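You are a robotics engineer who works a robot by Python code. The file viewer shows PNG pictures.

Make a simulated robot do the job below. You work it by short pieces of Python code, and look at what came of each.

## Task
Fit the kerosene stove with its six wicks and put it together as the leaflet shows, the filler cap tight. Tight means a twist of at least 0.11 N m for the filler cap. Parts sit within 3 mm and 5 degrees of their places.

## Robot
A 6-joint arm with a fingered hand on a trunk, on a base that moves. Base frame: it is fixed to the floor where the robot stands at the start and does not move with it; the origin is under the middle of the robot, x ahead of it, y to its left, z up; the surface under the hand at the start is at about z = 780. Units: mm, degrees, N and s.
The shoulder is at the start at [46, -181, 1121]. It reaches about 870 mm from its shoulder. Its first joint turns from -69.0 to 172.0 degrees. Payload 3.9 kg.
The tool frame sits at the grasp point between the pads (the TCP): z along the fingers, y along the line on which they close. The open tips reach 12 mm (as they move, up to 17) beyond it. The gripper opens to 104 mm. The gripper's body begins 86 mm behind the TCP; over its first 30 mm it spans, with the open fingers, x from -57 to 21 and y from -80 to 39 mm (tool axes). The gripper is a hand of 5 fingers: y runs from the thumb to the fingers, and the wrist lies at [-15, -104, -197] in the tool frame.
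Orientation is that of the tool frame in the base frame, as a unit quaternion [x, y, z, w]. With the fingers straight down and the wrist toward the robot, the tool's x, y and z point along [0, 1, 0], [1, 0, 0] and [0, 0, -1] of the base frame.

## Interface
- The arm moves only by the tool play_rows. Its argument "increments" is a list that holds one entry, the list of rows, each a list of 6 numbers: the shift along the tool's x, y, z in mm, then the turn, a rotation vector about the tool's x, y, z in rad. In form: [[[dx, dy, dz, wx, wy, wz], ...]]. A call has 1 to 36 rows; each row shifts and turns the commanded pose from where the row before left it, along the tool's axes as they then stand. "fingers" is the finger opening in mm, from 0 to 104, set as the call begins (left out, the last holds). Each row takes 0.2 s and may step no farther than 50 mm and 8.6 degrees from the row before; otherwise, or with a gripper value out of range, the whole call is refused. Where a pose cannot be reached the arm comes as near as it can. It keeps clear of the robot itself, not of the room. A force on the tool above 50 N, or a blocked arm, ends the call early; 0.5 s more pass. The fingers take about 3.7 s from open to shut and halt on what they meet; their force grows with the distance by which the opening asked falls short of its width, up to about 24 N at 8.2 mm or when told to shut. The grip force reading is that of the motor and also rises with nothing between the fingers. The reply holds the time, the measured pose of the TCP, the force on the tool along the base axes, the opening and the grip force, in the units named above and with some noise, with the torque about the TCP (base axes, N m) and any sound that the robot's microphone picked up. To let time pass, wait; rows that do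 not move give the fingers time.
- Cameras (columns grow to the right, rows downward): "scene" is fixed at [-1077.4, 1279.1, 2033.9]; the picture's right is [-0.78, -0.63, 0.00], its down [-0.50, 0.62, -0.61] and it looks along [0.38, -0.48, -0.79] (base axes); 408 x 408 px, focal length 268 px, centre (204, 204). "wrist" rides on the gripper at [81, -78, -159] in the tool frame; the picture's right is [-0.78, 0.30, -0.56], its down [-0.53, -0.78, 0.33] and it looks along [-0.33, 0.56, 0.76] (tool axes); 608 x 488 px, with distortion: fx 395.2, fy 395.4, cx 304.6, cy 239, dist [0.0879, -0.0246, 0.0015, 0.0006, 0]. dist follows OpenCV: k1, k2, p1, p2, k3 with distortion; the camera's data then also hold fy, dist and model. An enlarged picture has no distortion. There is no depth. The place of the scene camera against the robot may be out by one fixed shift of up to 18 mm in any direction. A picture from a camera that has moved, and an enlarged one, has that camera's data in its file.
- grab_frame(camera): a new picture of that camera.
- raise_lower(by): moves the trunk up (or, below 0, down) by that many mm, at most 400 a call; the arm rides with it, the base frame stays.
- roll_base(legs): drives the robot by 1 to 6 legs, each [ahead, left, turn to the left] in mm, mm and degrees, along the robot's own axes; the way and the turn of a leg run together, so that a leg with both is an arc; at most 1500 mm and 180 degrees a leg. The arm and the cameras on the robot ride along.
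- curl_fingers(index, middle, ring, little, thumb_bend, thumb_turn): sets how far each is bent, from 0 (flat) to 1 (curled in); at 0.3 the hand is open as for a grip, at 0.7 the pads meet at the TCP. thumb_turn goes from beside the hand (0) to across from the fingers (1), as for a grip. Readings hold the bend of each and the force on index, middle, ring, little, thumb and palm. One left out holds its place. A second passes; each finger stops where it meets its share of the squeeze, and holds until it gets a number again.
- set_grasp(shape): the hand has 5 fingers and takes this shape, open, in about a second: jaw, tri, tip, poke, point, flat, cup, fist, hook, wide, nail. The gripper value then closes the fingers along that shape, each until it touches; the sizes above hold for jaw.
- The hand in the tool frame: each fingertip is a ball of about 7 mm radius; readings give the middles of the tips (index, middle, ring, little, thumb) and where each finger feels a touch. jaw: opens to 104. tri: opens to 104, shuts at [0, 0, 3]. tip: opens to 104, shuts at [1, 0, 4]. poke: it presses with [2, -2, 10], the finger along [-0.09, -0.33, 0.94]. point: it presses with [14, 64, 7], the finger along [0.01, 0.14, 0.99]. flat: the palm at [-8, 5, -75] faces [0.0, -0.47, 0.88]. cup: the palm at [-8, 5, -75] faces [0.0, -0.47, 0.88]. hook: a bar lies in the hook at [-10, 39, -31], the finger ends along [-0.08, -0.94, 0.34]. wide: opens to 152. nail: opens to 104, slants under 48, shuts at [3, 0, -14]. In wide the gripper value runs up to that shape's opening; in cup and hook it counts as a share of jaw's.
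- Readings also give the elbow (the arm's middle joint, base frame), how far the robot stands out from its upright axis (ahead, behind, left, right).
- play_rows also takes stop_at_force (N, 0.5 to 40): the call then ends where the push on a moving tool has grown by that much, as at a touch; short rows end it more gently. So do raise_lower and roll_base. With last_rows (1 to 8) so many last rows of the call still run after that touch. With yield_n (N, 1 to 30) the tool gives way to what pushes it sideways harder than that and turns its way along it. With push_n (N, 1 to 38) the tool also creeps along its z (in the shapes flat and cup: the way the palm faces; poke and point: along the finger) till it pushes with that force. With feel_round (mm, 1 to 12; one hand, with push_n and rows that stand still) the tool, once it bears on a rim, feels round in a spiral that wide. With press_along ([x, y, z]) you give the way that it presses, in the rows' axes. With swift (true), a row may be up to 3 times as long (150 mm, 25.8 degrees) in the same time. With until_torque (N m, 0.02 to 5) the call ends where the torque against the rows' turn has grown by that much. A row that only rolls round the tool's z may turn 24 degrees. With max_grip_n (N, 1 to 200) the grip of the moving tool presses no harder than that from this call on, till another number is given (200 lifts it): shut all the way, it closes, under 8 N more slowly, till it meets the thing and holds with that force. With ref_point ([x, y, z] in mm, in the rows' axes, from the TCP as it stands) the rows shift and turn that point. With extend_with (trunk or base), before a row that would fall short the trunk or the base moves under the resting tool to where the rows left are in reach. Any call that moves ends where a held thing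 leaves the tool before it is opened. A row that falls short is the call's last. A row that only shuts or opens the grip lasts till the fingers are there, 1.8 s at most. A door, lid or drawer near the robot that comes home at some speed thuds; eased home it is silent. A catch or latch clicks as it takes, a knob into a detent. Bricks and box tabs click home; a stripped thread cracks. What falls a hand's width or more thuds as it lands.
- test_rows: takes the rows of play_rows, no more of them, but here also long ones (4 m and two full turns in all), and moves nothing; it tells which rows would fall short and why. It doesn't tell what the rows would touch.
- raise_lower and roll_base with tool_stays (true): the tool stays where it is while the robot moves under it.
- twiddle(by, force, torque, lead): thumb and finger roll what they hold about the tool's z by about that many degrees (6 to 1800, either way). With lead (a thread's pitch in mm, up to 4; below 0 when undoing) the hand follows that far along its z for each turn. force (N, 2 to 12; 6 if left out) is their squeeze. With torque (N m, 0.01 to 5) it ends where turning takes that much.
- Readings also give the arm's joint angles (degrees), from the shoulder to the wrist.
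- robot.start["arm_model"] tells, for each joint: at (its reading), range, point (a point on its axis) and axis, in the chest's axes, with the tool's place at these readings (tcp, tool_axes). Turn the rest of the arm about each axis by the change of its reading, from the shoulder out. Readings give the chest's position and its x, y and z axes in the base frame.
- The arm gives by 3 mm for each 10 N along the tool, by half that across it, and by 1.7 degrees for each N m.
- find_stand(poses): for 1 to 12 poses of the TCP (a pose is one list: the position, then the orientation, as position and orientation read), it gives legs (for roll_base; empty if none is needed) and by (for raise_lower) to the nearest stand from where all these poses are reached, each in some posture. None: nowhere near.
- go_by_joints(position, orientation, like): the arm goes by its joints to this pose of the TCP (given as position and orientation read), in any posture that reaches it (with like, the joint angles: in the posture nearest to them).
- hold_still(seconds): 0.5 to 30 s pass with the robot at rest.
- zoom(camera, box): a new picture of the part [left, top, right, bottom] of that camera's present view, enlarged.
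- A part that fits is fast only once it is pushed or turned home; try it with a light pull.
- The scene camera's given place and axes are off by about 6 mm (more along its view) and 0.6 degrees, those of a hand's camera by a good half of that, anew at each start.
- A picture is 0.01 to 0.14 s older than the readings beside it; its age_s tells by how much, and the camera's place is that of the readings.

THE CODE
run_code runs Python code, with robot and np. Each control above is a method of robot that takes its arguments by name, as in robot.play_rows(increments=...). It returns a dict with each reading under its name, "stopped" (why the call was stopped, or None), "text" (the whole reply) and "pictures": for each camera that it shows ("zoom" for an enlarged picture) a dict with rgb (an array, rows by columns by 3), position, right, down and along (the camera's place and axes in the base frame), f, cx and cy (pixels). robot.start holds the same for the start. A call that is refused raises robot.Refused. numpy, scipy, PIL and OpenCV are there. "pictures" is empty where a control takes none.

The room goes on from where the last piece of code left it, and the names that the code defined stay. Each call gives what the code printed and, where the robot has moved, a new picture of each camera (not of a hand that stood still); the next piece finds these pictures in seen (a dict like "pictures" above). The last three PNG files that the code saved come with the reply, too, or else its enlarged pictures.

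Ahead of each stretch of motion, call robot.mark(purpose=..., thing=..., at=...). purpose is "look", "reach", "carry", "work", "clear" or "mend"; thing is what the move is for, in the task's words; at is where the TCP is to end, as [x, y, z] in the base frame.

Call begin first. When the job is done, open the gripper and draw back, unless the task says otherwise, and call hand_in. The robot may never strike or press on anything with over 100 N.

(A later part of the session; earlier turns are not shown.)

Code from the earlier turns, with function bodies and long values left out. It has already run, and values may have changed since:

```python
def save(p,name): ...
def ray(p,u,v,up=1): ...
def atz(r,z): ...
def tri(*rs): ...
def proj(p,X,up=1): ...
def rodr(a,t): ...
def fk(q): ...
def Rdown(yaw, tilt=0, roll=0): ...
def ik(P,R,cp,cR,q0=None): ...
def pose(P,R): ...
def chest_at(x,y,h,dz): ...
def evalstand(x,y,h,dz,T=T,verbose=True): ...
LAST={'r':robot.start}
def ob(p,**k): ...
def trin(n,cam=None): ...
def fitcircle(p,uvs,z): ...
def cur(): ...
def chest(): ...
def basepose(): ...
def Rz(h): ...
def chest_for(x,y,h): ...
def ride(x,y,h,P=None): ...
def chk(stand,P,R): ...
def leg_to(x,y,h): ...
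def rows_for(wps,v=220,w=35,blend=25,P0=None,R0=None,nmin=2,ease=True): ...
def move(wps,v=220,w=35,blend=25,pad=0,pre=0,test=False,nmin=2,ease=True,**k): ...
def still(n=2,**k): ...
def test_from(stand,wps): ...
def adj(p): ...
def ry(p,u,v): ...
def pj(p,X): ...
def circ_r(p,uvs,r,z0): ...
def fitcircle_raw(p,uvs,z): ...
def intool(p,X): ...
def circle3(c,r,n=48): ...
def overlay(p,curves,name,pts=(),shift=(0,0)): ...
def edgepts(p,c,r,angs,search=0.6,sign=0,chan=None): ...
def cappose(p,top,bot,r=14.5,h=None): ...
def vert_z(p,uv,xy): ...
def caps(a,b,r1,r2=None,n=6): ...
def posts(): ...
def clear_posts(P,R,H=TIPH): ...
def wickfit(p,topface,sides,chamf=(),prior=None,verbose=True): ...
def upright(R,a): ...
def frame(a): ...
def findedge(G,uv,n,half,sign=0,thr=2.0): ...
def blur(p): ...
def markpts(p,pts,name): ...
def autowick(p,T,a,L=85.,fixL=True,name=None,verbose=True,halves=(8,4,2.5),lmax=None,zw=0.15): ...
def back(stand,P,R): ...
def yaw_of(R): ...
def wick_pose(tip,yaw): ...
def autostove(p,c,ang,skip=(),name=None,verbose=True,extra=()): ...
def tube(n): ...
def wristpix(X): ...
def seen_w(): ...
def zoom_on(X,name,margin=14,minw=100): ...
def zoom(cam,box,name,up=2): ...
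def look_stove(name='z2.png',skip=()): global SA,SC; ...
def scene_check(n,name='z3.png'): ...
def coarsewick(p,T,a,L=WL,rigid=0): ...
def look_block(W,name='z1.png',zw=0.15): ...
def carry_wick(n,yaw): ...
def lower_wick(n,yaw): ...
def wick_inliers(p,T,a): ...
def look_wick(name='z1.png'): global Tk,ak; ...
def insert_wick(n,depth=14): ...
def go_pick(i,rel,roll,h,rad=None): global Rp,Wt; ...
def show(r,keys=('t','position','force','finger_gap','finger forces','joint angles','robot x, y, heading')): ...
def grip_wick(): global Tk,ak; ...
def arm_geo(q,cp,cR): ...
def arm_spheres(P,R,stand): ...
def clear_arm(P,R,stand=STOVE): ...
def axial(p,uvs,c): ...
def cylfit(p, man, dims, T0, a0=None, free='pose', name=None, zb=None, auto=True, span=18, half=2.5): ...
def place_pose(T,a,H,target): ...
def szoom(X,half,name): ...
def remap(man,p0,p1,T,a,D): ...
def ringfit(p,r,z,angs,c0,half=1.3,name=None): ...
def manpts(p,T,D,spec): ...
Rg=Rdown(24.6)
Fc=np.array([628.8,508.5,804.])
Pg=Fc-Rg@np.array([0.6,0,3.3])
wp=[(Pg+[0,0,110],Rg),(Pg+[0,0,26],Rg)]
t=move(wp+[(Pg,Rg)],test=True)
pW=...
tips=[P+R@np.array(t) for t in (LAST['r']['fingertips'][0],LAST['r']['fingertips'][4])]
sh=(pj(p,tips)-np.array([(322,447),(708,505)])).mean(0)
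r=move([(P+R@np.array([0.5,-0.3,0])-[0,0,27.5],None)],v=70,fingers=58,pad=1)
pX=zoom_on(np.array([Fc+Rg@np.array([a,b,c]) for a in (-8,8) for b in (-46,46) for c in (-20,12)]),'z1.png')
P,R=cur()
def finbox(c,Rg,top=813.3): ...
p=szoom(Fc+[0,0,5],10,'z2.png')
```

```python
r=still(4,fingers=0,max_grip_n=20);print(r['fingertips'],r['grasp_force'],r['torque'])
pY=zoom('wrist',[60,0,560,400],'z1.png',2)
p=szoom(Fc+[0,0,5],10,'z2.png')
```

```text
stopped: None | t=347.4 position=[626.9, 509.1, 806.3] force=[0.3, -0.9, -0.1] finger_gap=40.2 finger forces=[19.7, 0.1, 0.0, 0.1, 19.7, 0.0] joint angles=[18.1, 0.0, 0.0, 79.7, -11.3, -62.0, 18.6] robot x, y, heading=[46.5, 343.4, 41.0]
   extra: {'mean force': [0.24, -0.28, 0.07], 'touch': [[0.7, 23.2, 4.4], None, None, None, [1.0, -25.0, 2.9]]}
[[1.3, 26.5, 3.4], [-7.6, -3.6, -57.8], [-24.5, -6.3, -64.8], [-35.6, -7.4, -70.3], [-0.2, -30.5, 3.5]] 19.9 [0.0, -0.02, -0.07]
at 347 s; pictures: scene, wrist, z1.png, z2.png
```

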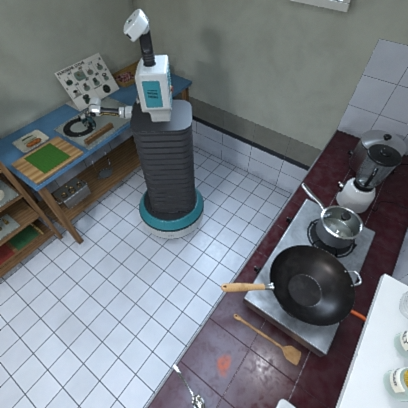

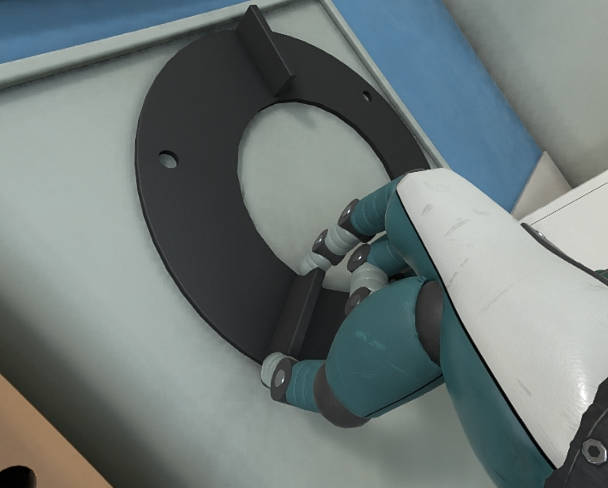

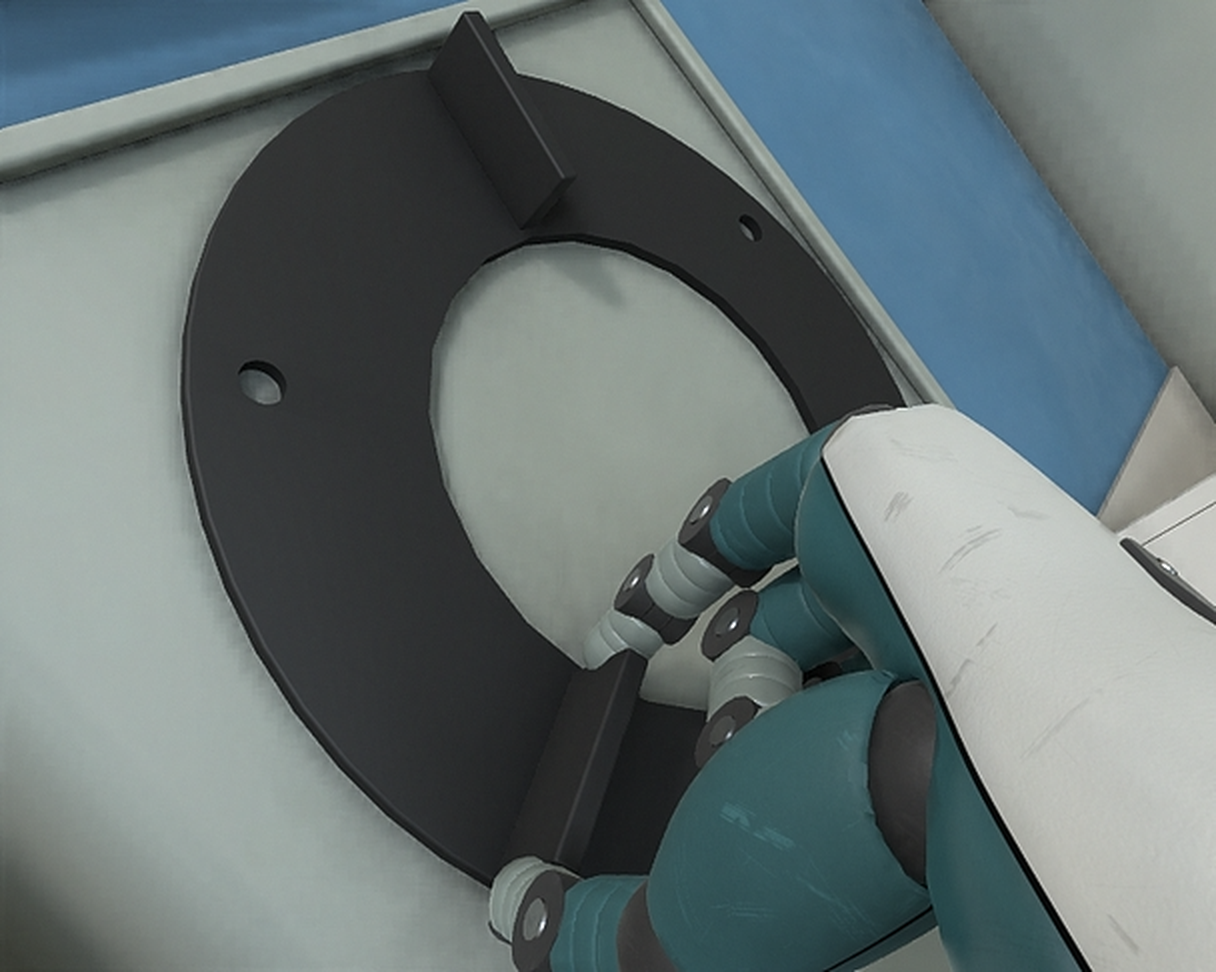

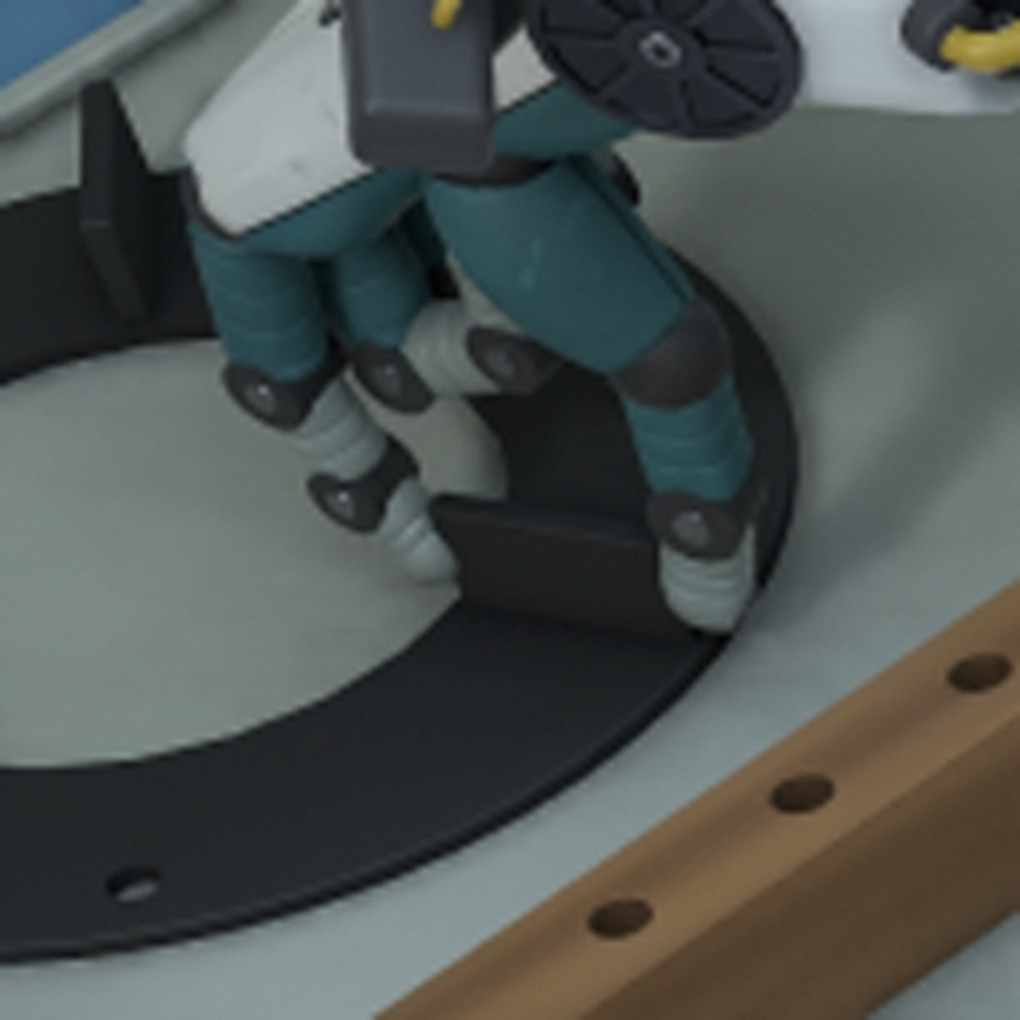

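```python
manR={'to':[(400,72),(310,108),(235,190),(560,83),(650,125),(740,190),(820,270),(885,365)],'bo':[(181,400),(198,530),(250,655),(330,765),(430,852)]}
TY,aY,DR=cylfit(pY,manR,(67,120,3),np.array([713,548,791.5]),free='dims',zb=788.3,span=9,half=2,name='z0.png');DR=(67,DR[1],DR[2])
TY,aY,_=cylfit(pY,manR,DR,TY,span=9,half=2)
def onplane(p,uv,T,a):
    o,d=ry(p,*uv);return o+d*((T-o)@a)/(d@a)
for uv in [(262.5,382.5),(751,227.5)]:
    X=onplane(pY,uv,TY,aY);print(X,np.linalg.norm(X-TY),np.degrees(np.arctan2(*(X-TY)[1::-1])))
P,R=cur()
robot.mark(purpose='carry',thing='pot ring',at=[597.,-235.,986.])
r=move([(P+[0,0,22],None)],v=25,pad=3);print(r['fingertips'],r['torque'])
pZ=zoom('wrist',[60,0,560,400],'z1.png',2)
p=szoom((690,535,810),20,'z2.png')
```

```text
top [709.9 548.3 792.9] tilt [0. 0.] bottom [709.9 548.3 788.3] dims [61035.59, 118.06, 4.55] in tool [ 1.1 91.8 13.1] med 0.063 66
top [710.  548.4 792.7] tilt [0.1 0. ] bottom [710.  548.4 788.1] dims [67.0, 118.06, 4.55] in tool [ 1.1 91.9 13.3] med 0.053 66
[625.7 608.6 792.6] 103.57720378123271 144.46039496401974
[805.2 591.3 792.8] 104.46831192959586 24.244402674040487
stopped: None | t=349.3 position=[628.5, 508.1, 827.9] force=[-0.1, 0.2, -2.2] finger_gap=39.4 finger forces=[19.5, 0.0, 0.1, 0.0, 19.3, 0.0] joint angles=[18.3, -0.1, 0.0, 83.4, -11.2, -65.7, 17.7] robot x, y, heading=[46.5, 343.4, 41.1]
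   extra: {'mean force': [0.18, 0.19, -2.71], 'touch': [[1.2, 23.6, 4.5], None, None, None, [0.8, -24.1, 3.4]]}
[[1.0, 28.1, 5.2], [-7.6, -3.6, -57.8], [-25.1, -4.9, -65.8], [-36.7, -4.0, -70.2], [0.1, -28.9, 2.7]] [-0.09, 0.19, 0.03]
at 349 s; pictures: scene, wrist, z0.png, z1.png, z2.png
```

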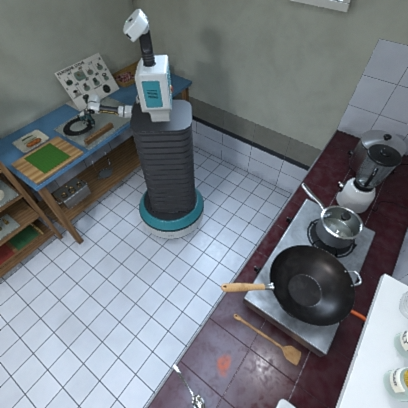

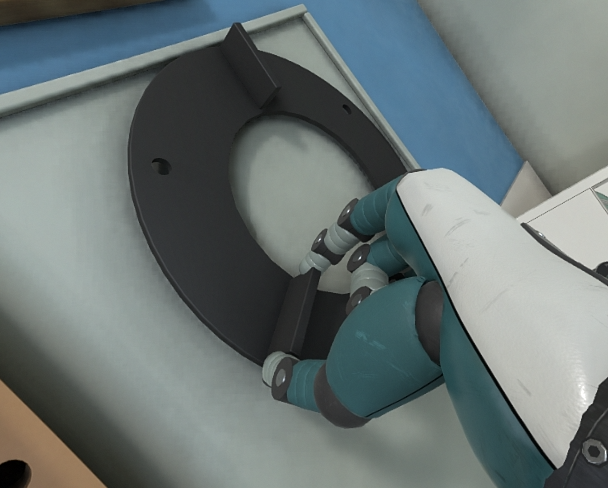

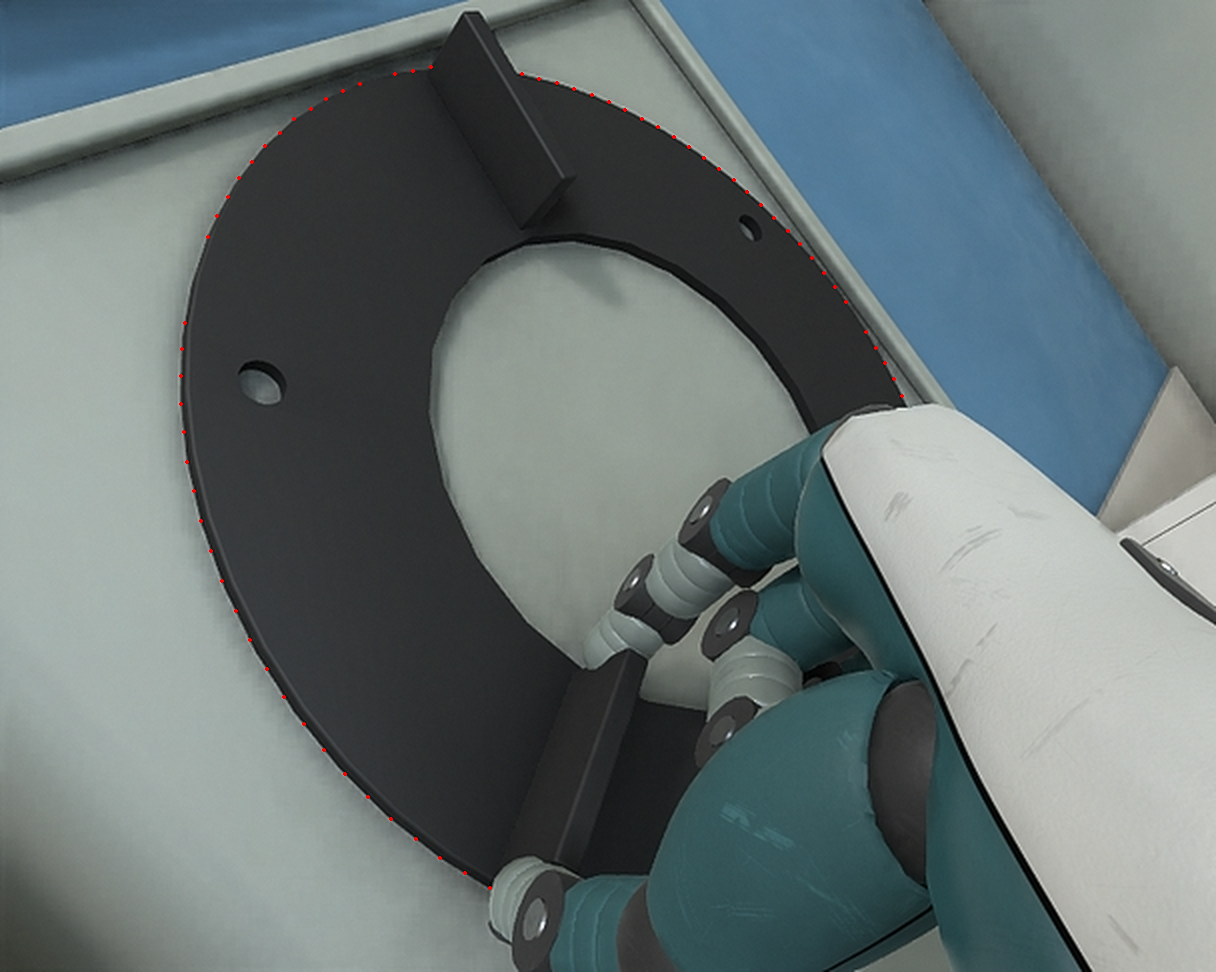

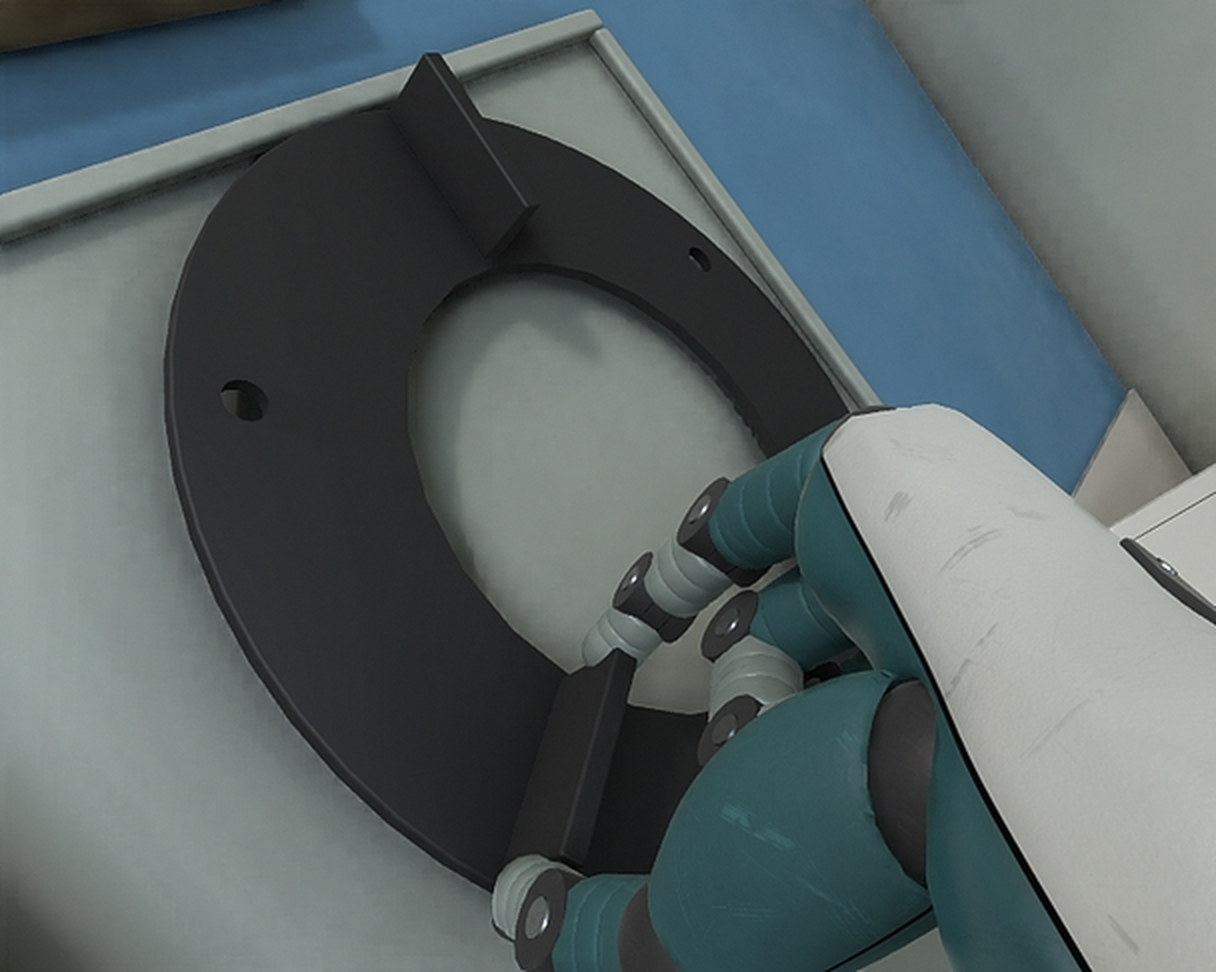

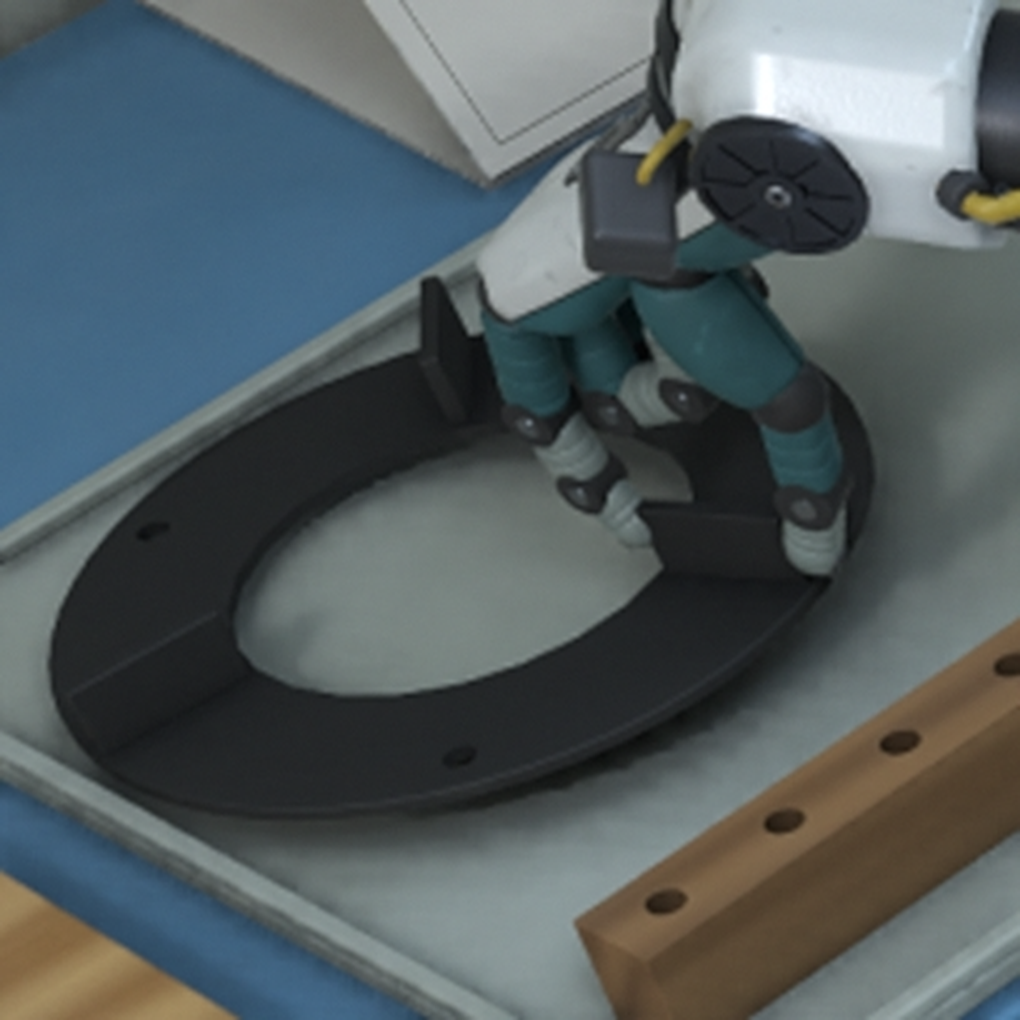

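```python
manZ={'to':[(360,110),(280,146),(210,220),(530,129),(610,168),(690,229),(770,305),(830,382)],'bo':[(163,400),(182,530),(235,655),(315,760),(430,856)]}
TZ,aZ,_=cylfit(pZ,manZ,DR,TY+[0,0,12],span=9,half=2,name='z0.png')
P,R=cur();print('axis in tool',np.degrees(R.T@aZ)[:2],'tool tilt',np.degrees(R[2,:2]))
u=np.array([np.cos(np.radians(24.5)),np.sin(np.radians(24.5)),0]);u-=aZ*(u@aZ);u/=np.linalg.norm(u);print('far bottom edge',TZ+aZ*DR[2]+u*118)
for uv in [(244.5,400.5),(700,259)]:
    X=onplane(pZ,uv,TZ,aZ);print(X,np.linalg.norm(X-TZ),np.degrees(np.arctan2(*(X-TZ)[1::-1])))
pZ2=zoom('wrist',[240,230,400,400],'z1.png',2)
p=szoom(P+[0,0,0],7,'z2.png')
```

```text
top [710.  548.5 804.1] tilt [-4.7 -2.3] bottom [709.6 548.4 799.5] dims [67.0, 118.06, 4.55] in tool [ 2.9 91.  23.7] med 0.039 60
axis in tool [ 0.2 -5.2] tool tilt [-0.3 -0.1]
far bottom edge [816.5 597.1 788.7]
[624.6 607.3 808.8] 103.75930209777344 145.44842076133713
[803.8 593.2 794.5] 104.34516567657619 25.449240397691106
at 349 s; pictures: z0.png, z1.png, z2.png
```

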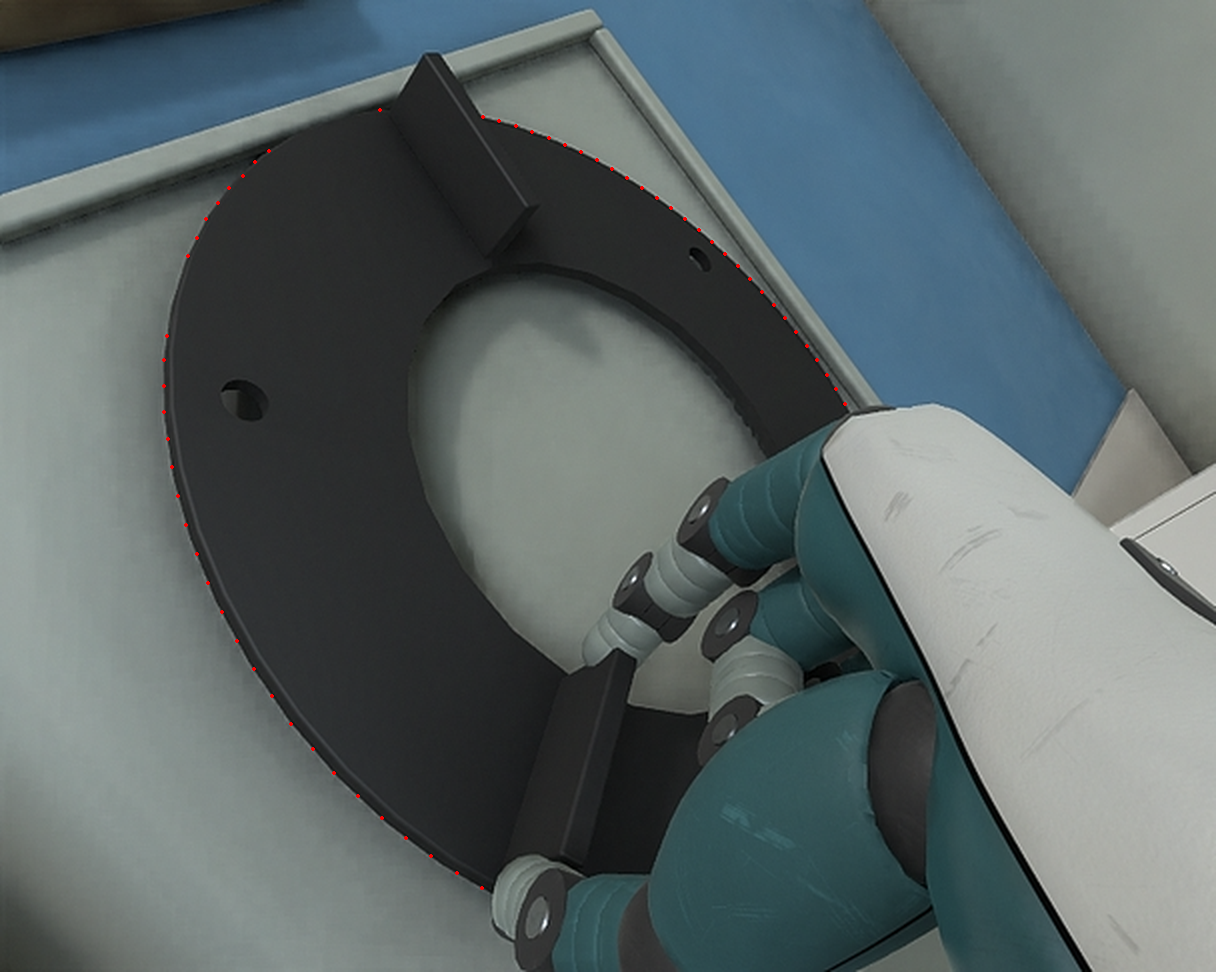

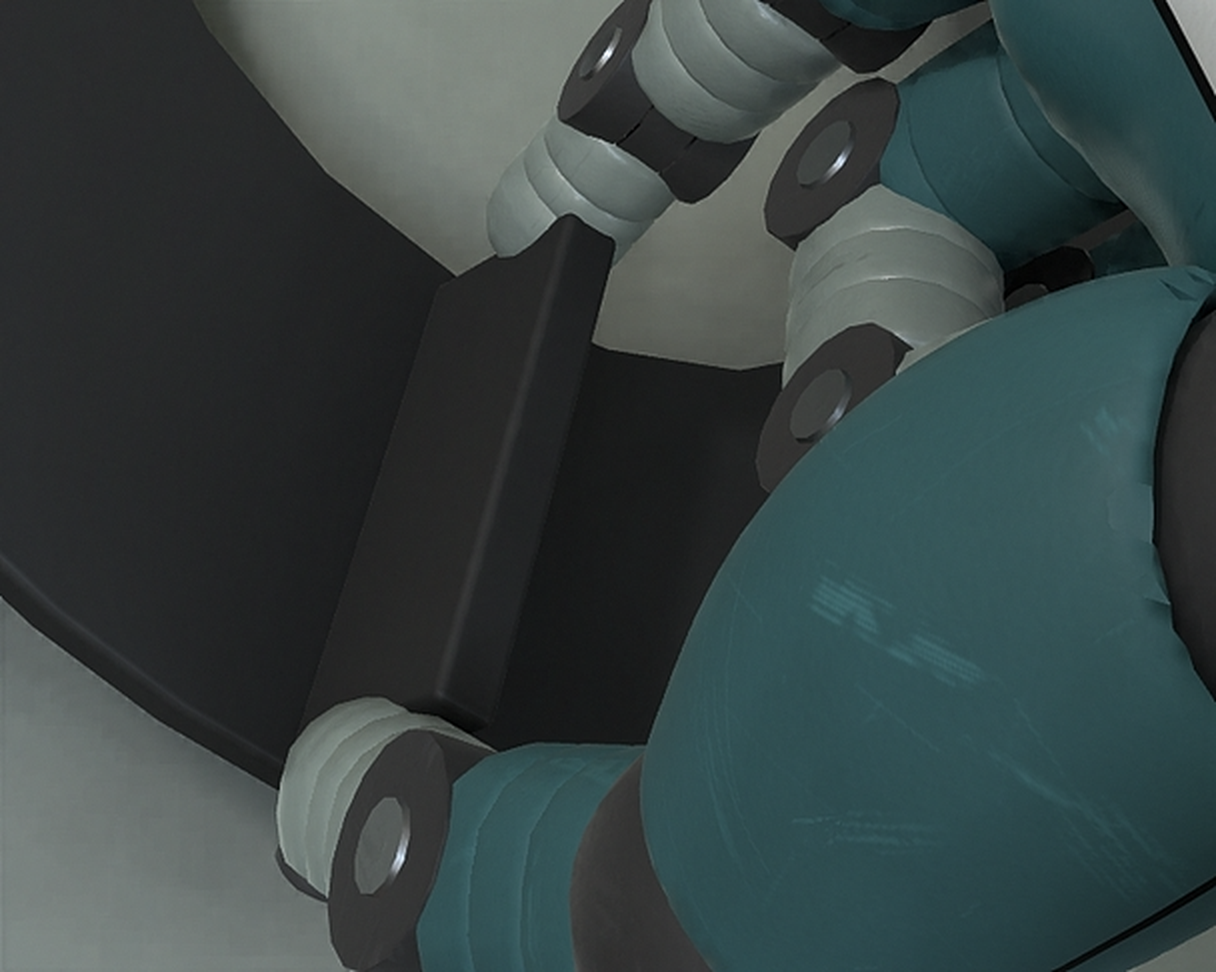

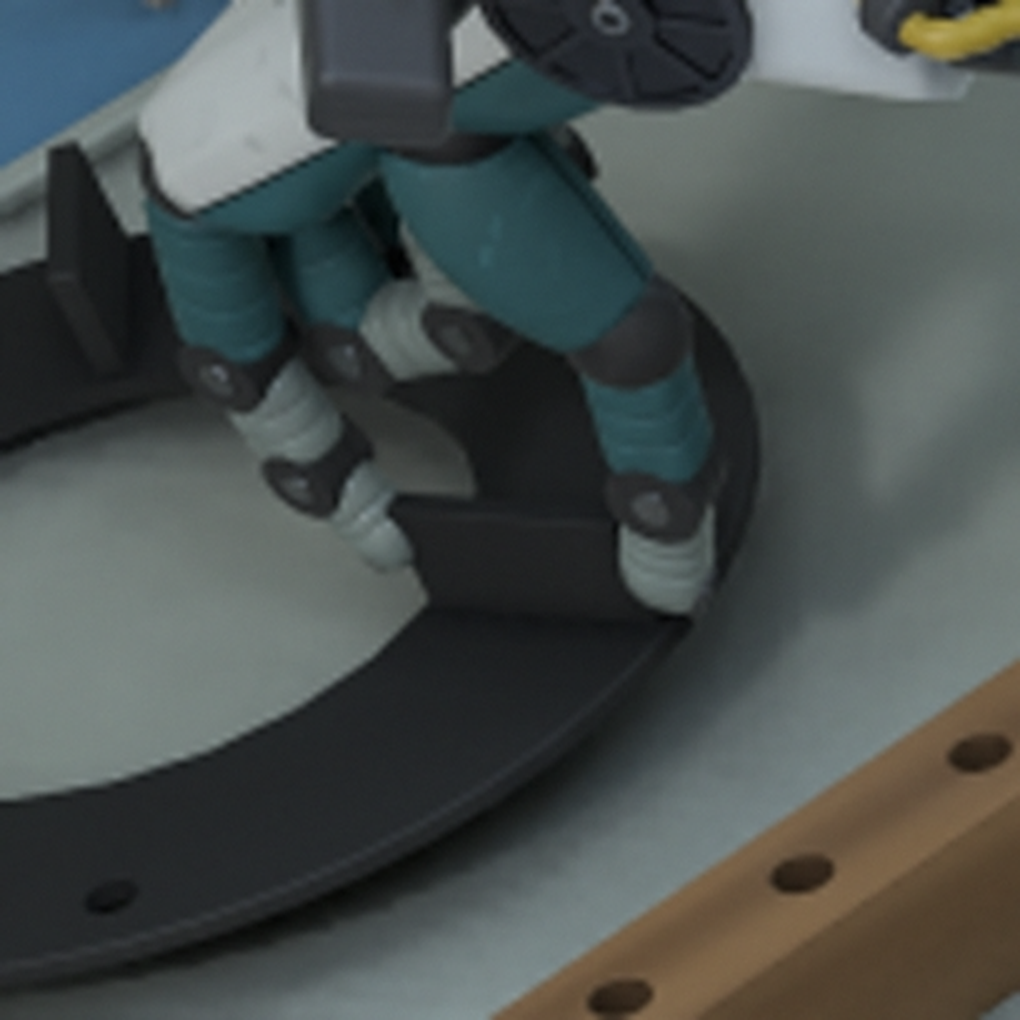

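```python
L=[]
for i in range(3):
    r=robot.hold_still(seconds=0.5);show(r);L.append(r['torque'])
print(L,np.mean(L,0));print(r['text'])
pZ3=zoom('wrist',[60,0,560,400],'z1.png',2)
TZ3,aZ3,_=cylfit(pZ3,manZ,DR,TZ,span=9,half=2)
P,R=cur();print('axis in tool',np.round(np.degrees(R.T@aZ3)[:2],2).tolist())
import os;os.remove('z1.png')
```

```text
stopped: None | t=349.8 position=[628.5, 508.2, 827.7] force=[-0.4, 0.0, -2.4] finger_gap=39.5 finger forces=[19.4, 0.0, 0.0, 0.0, 19.1, 0.1] joint angles=[18.3, -0.1, 0.0, 83.4, -11.2, -65.6, 17.6] robot x, y, heading=[46.5, 343.4, 41.1]
   extra: {'mean force': [0.07, -0.6, -2.66], 'touch': [[1.3, 24.1, 3.0], None, None, None, [0.8, -24.1, 3.1]]}
stopped: None | t=350.3 position=[628.5, 508.1, 827.7] force=[-0.4, 0.2, -2.8] finger_gap=39.5 finger forces=[19.4, 0.0, 0.0, 0.0, 19.2, 0.1] joint angles=[18.3, -0.1, 0.0, 83.4, -11.2, -65.6, 17.6] robot x, y, heading=[46.5, 343.4, 41.1]
   extra: {'mean force': [-0.09, -0.34, -2.57], 'touch': [[0.8, 23.6, 4.4], None, None, None, [2.0, -23.7, 3.0]]}
stopped: None | t=350.8 position=[628.5, 508.1, 827.7] force=[-0.4, 0.7, -2.9] finger_gap=39.5 finger forces=[19.4, 0.0, 0.0, 0.0, 19.2, 0.1] joint angles=[18.3, -0.1, 0.0, 83.4, -11.2, -65.6, 17.6] robot x, y, heading=[46.5, 343.4, 41.1]
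   extra: {'mean force': [-0.24, 0.02, -2.67], 'touch': [[0.6, 24.2, 4.6], None, None, None, [0.7, -24.1, 2.9]]}
[[-0.11, 0.17, 0.02], [-0.12, 0.19, 0.03], [-0.09, 0.18, 0.03]] [-0.1  0.2  0. ]
t: 350.8
position: [628.5, 508.1, 827.7]
orientation: [0.539, 0.842, -0.001, 0.002]
force: [-0.4, 0.7, -2.9]
mean force: [-0.24, 0.02, -2.67]
torque: [-0.09, 0.18, 0.03]
finger_gap: 39.5
grasp_force: 20.1
shape: tip
bend: [0.54, 1.0, 1.0, 1.0, 0.55, 1.0]
finger forces: [19.4, 0.0, 0.0, 0.0, 19.2, 0.1]
fingertips: [[1.0, 28.1, 5.2], [-7.6, -3.6, -57.8], [-25.1, -4.9, -65.8], [-36.7, -4.0, -70.2], [1.5, -28.8, 2.6]]
touch: [[0.6, 24.2, 4.6], -, -, -, [0.7, -24.1, 2.9]]
joint angles: [18.3, -0.1, 0.0, 83.4, -11.2, -65.6, 17.6]
elbow: [270.1, 299.9, 989.1]
trunk travel left (down, up): [-395.0, 62.0]
robot x, y, heading: [46.5, 343.4, 41.1]
stands out: [601.0, 313.0, 292.0, 325.0]
chest position: [27.2, 323.1, 1292.3]
chest axes: [[0.7529, 0.658, -0.0126], [-0.658, 0.753, 0.0022], [0.0109, 0.0066, 0.9999]]
top [707.3 548.9 803.9] tilt [-4.  -2.2] bottom [707.  548.7 799.4] dims [67.0, 118.06, 4.55] in tool [ 4.1 88.7 23.8] med 0.148 45
axis in tool [-0.13, -4.58]
at 351 s; pictures: scene, wrist, 510_zoom.png
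```

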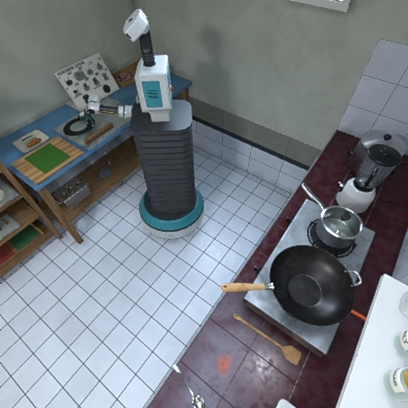

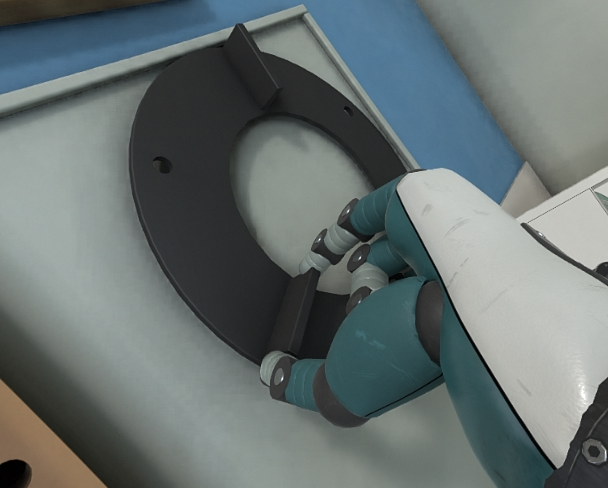

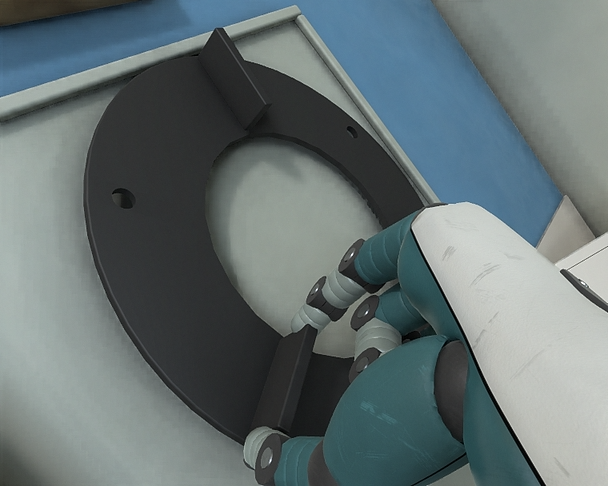

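```python
P,R=cur()
r=move([(P+[0,0,2],Rdown(24.6,-3.5))],v=10,w=4,pre=2,pad=3,max_grip_n=24);print(r['fingertips'],r['torque'],r['grasp_force'])
pZ=zoom('wrist',[60,0,560,400],'z1.png',2)
p=szoom((690,535,810),20,'z2.png')
```

```text
stopped: None | t=353.1 position=[627.8, 508.7, 829.8] force=[-1.1, 0.5, -2.9] finger_gap=39.2 finger forces=[23.3, 0.0, 0.0, 0.1, 23.0, 0.1] joint angles=[16.3, -0.4, 0.0, 85.3, -12.3, -62.3, 18.5] robot x, y, heading=[46.5, 343.4, 41.0]
   extra: {'mean force': [-0.07, -0.03, -2.82], 'touch': [[1.5, 23.6, 3.8], None, None, None, [0.9, -24.2, 3.3]]}
[[1.0, 28.1, 5.2], [-7.6, -3.6, -57.8], [-25.1, -4.9, -65.8], [-36.7, -4.0, -70.2], [1.3, -29.7, 2.6]] [-0.11, 0.25, -0.04] 23.4
at 353 s; pictures: scene, wrist, z1.png, z2.png
```

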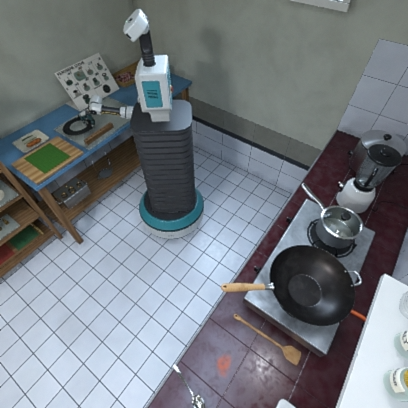

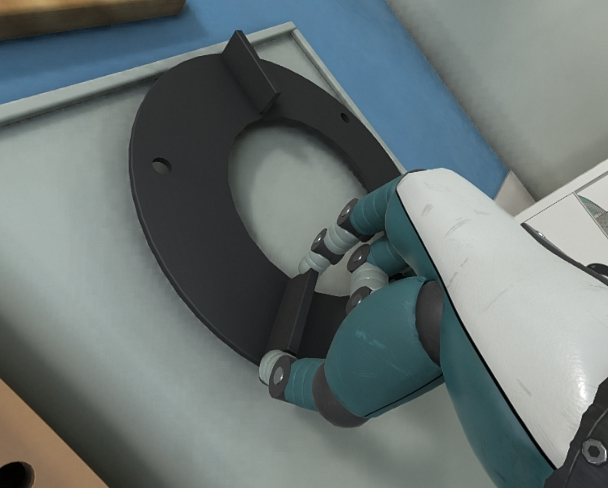

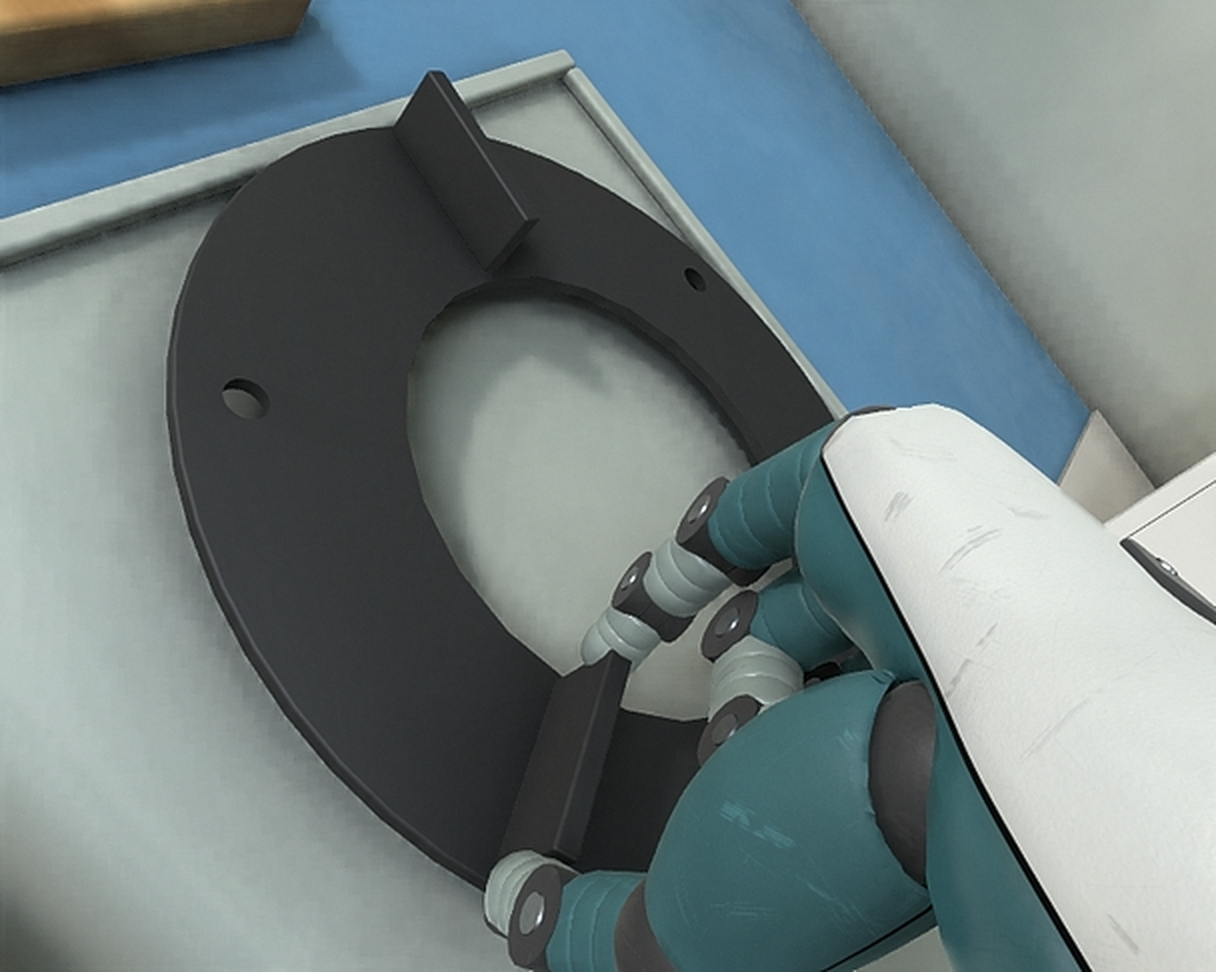

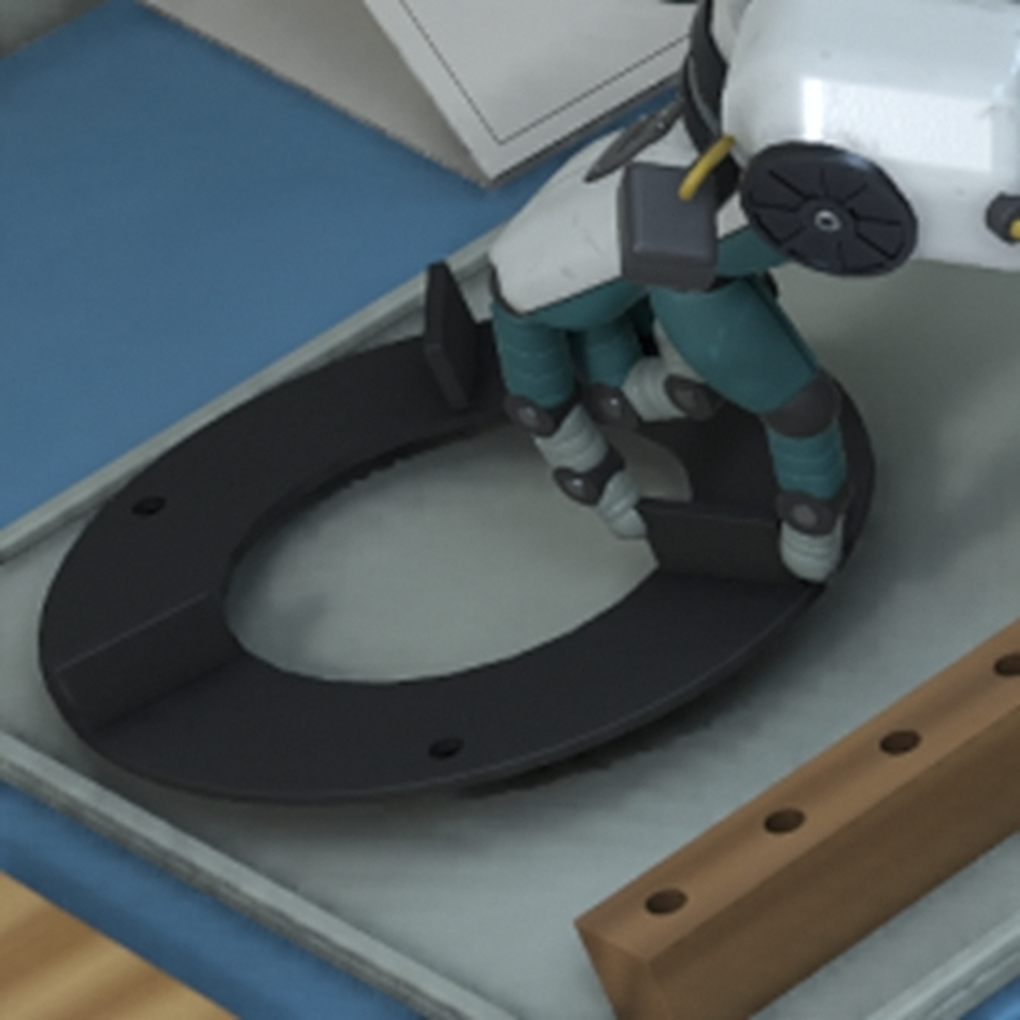

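```python
manZ={'to':[(360,129),(280,158),(210,228),(530,151),(610,194),(690,256),(770,340),(820,398)],'bo':[(166,400),(185,530),(238,655),(315,755),(430,855)]}
TZ,aZ,_=cylfit(pZ,manZ,DR,TY+[0,0,14],span=9,half=2.5,name='z0.png')
def ringinfo(p,T,a,holes):
    R=p['R'];print('axis in tool',np.round(np.degrees(R.T@a)[:2],2).tolist())
    H=[onplane(p,uv,T,a) for uv in holes]
    for X in H:print(' hole',X,round(np.linalg.norm(X-T),2),round(np.degrees(np.arctan2(*(X-T)[1::-1])),2),'tool',intool(p,X))
    u=(H[1]-T);u/=np.linalg.norm(u)
    print(' fin top ends in tool',intool(p,T-u*69.3-a*21),intool(p,T-u*116.3-a*21),'far edge',T+u*118+a*4.5)
    return H
ringinfo(pY,TY,aY,[(262.5,382.5),(751,227.5)])
HZ=ringinfo(pZ,TZ,aZ,[(246,398.5),(695,279)])
pZ2=zoom('wrist',[240,230,400,400],'z1.png',2)
```

```text
top [710.5 548.4 807.4] tilt [-3.6 -1. ] bottom [710.2 548.4 802.9] dims [67.0, 118.06, 4.55] in tool [ 1.7 90.4 27.4] med 0.052 63
axis in tool [0.13, 0.26]
 hole [625.7 608.6 792.6] 103.58 144.46 tool [90.9 40.5 13.3]
 hole [805.2 591.3 792.8] 104.47 24.24 tool [  0.3 196.4  12.8]
 fin top ends in tool [ 1.5 22.5 -7.4] [  1.8 -24.5  -7.2] far edge [817.6 596.8 788.3]
axis in tool [0.43, -6.83]
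 hole [626.7 609.4 811.6] 103.71 143.93 tool [92.  39.9 20.7]
 hole [805.7 590.9 800.7] 104.47 24.05 tool [  0.6 194.1  39.9]
 fin top ends in tool [ 2.2 24.1 -1.7] [  2.6 -22.6  -7.3] far edge [817.8 596.3 795.4]
at 353 s; pictures: z0.png, z1.png
```

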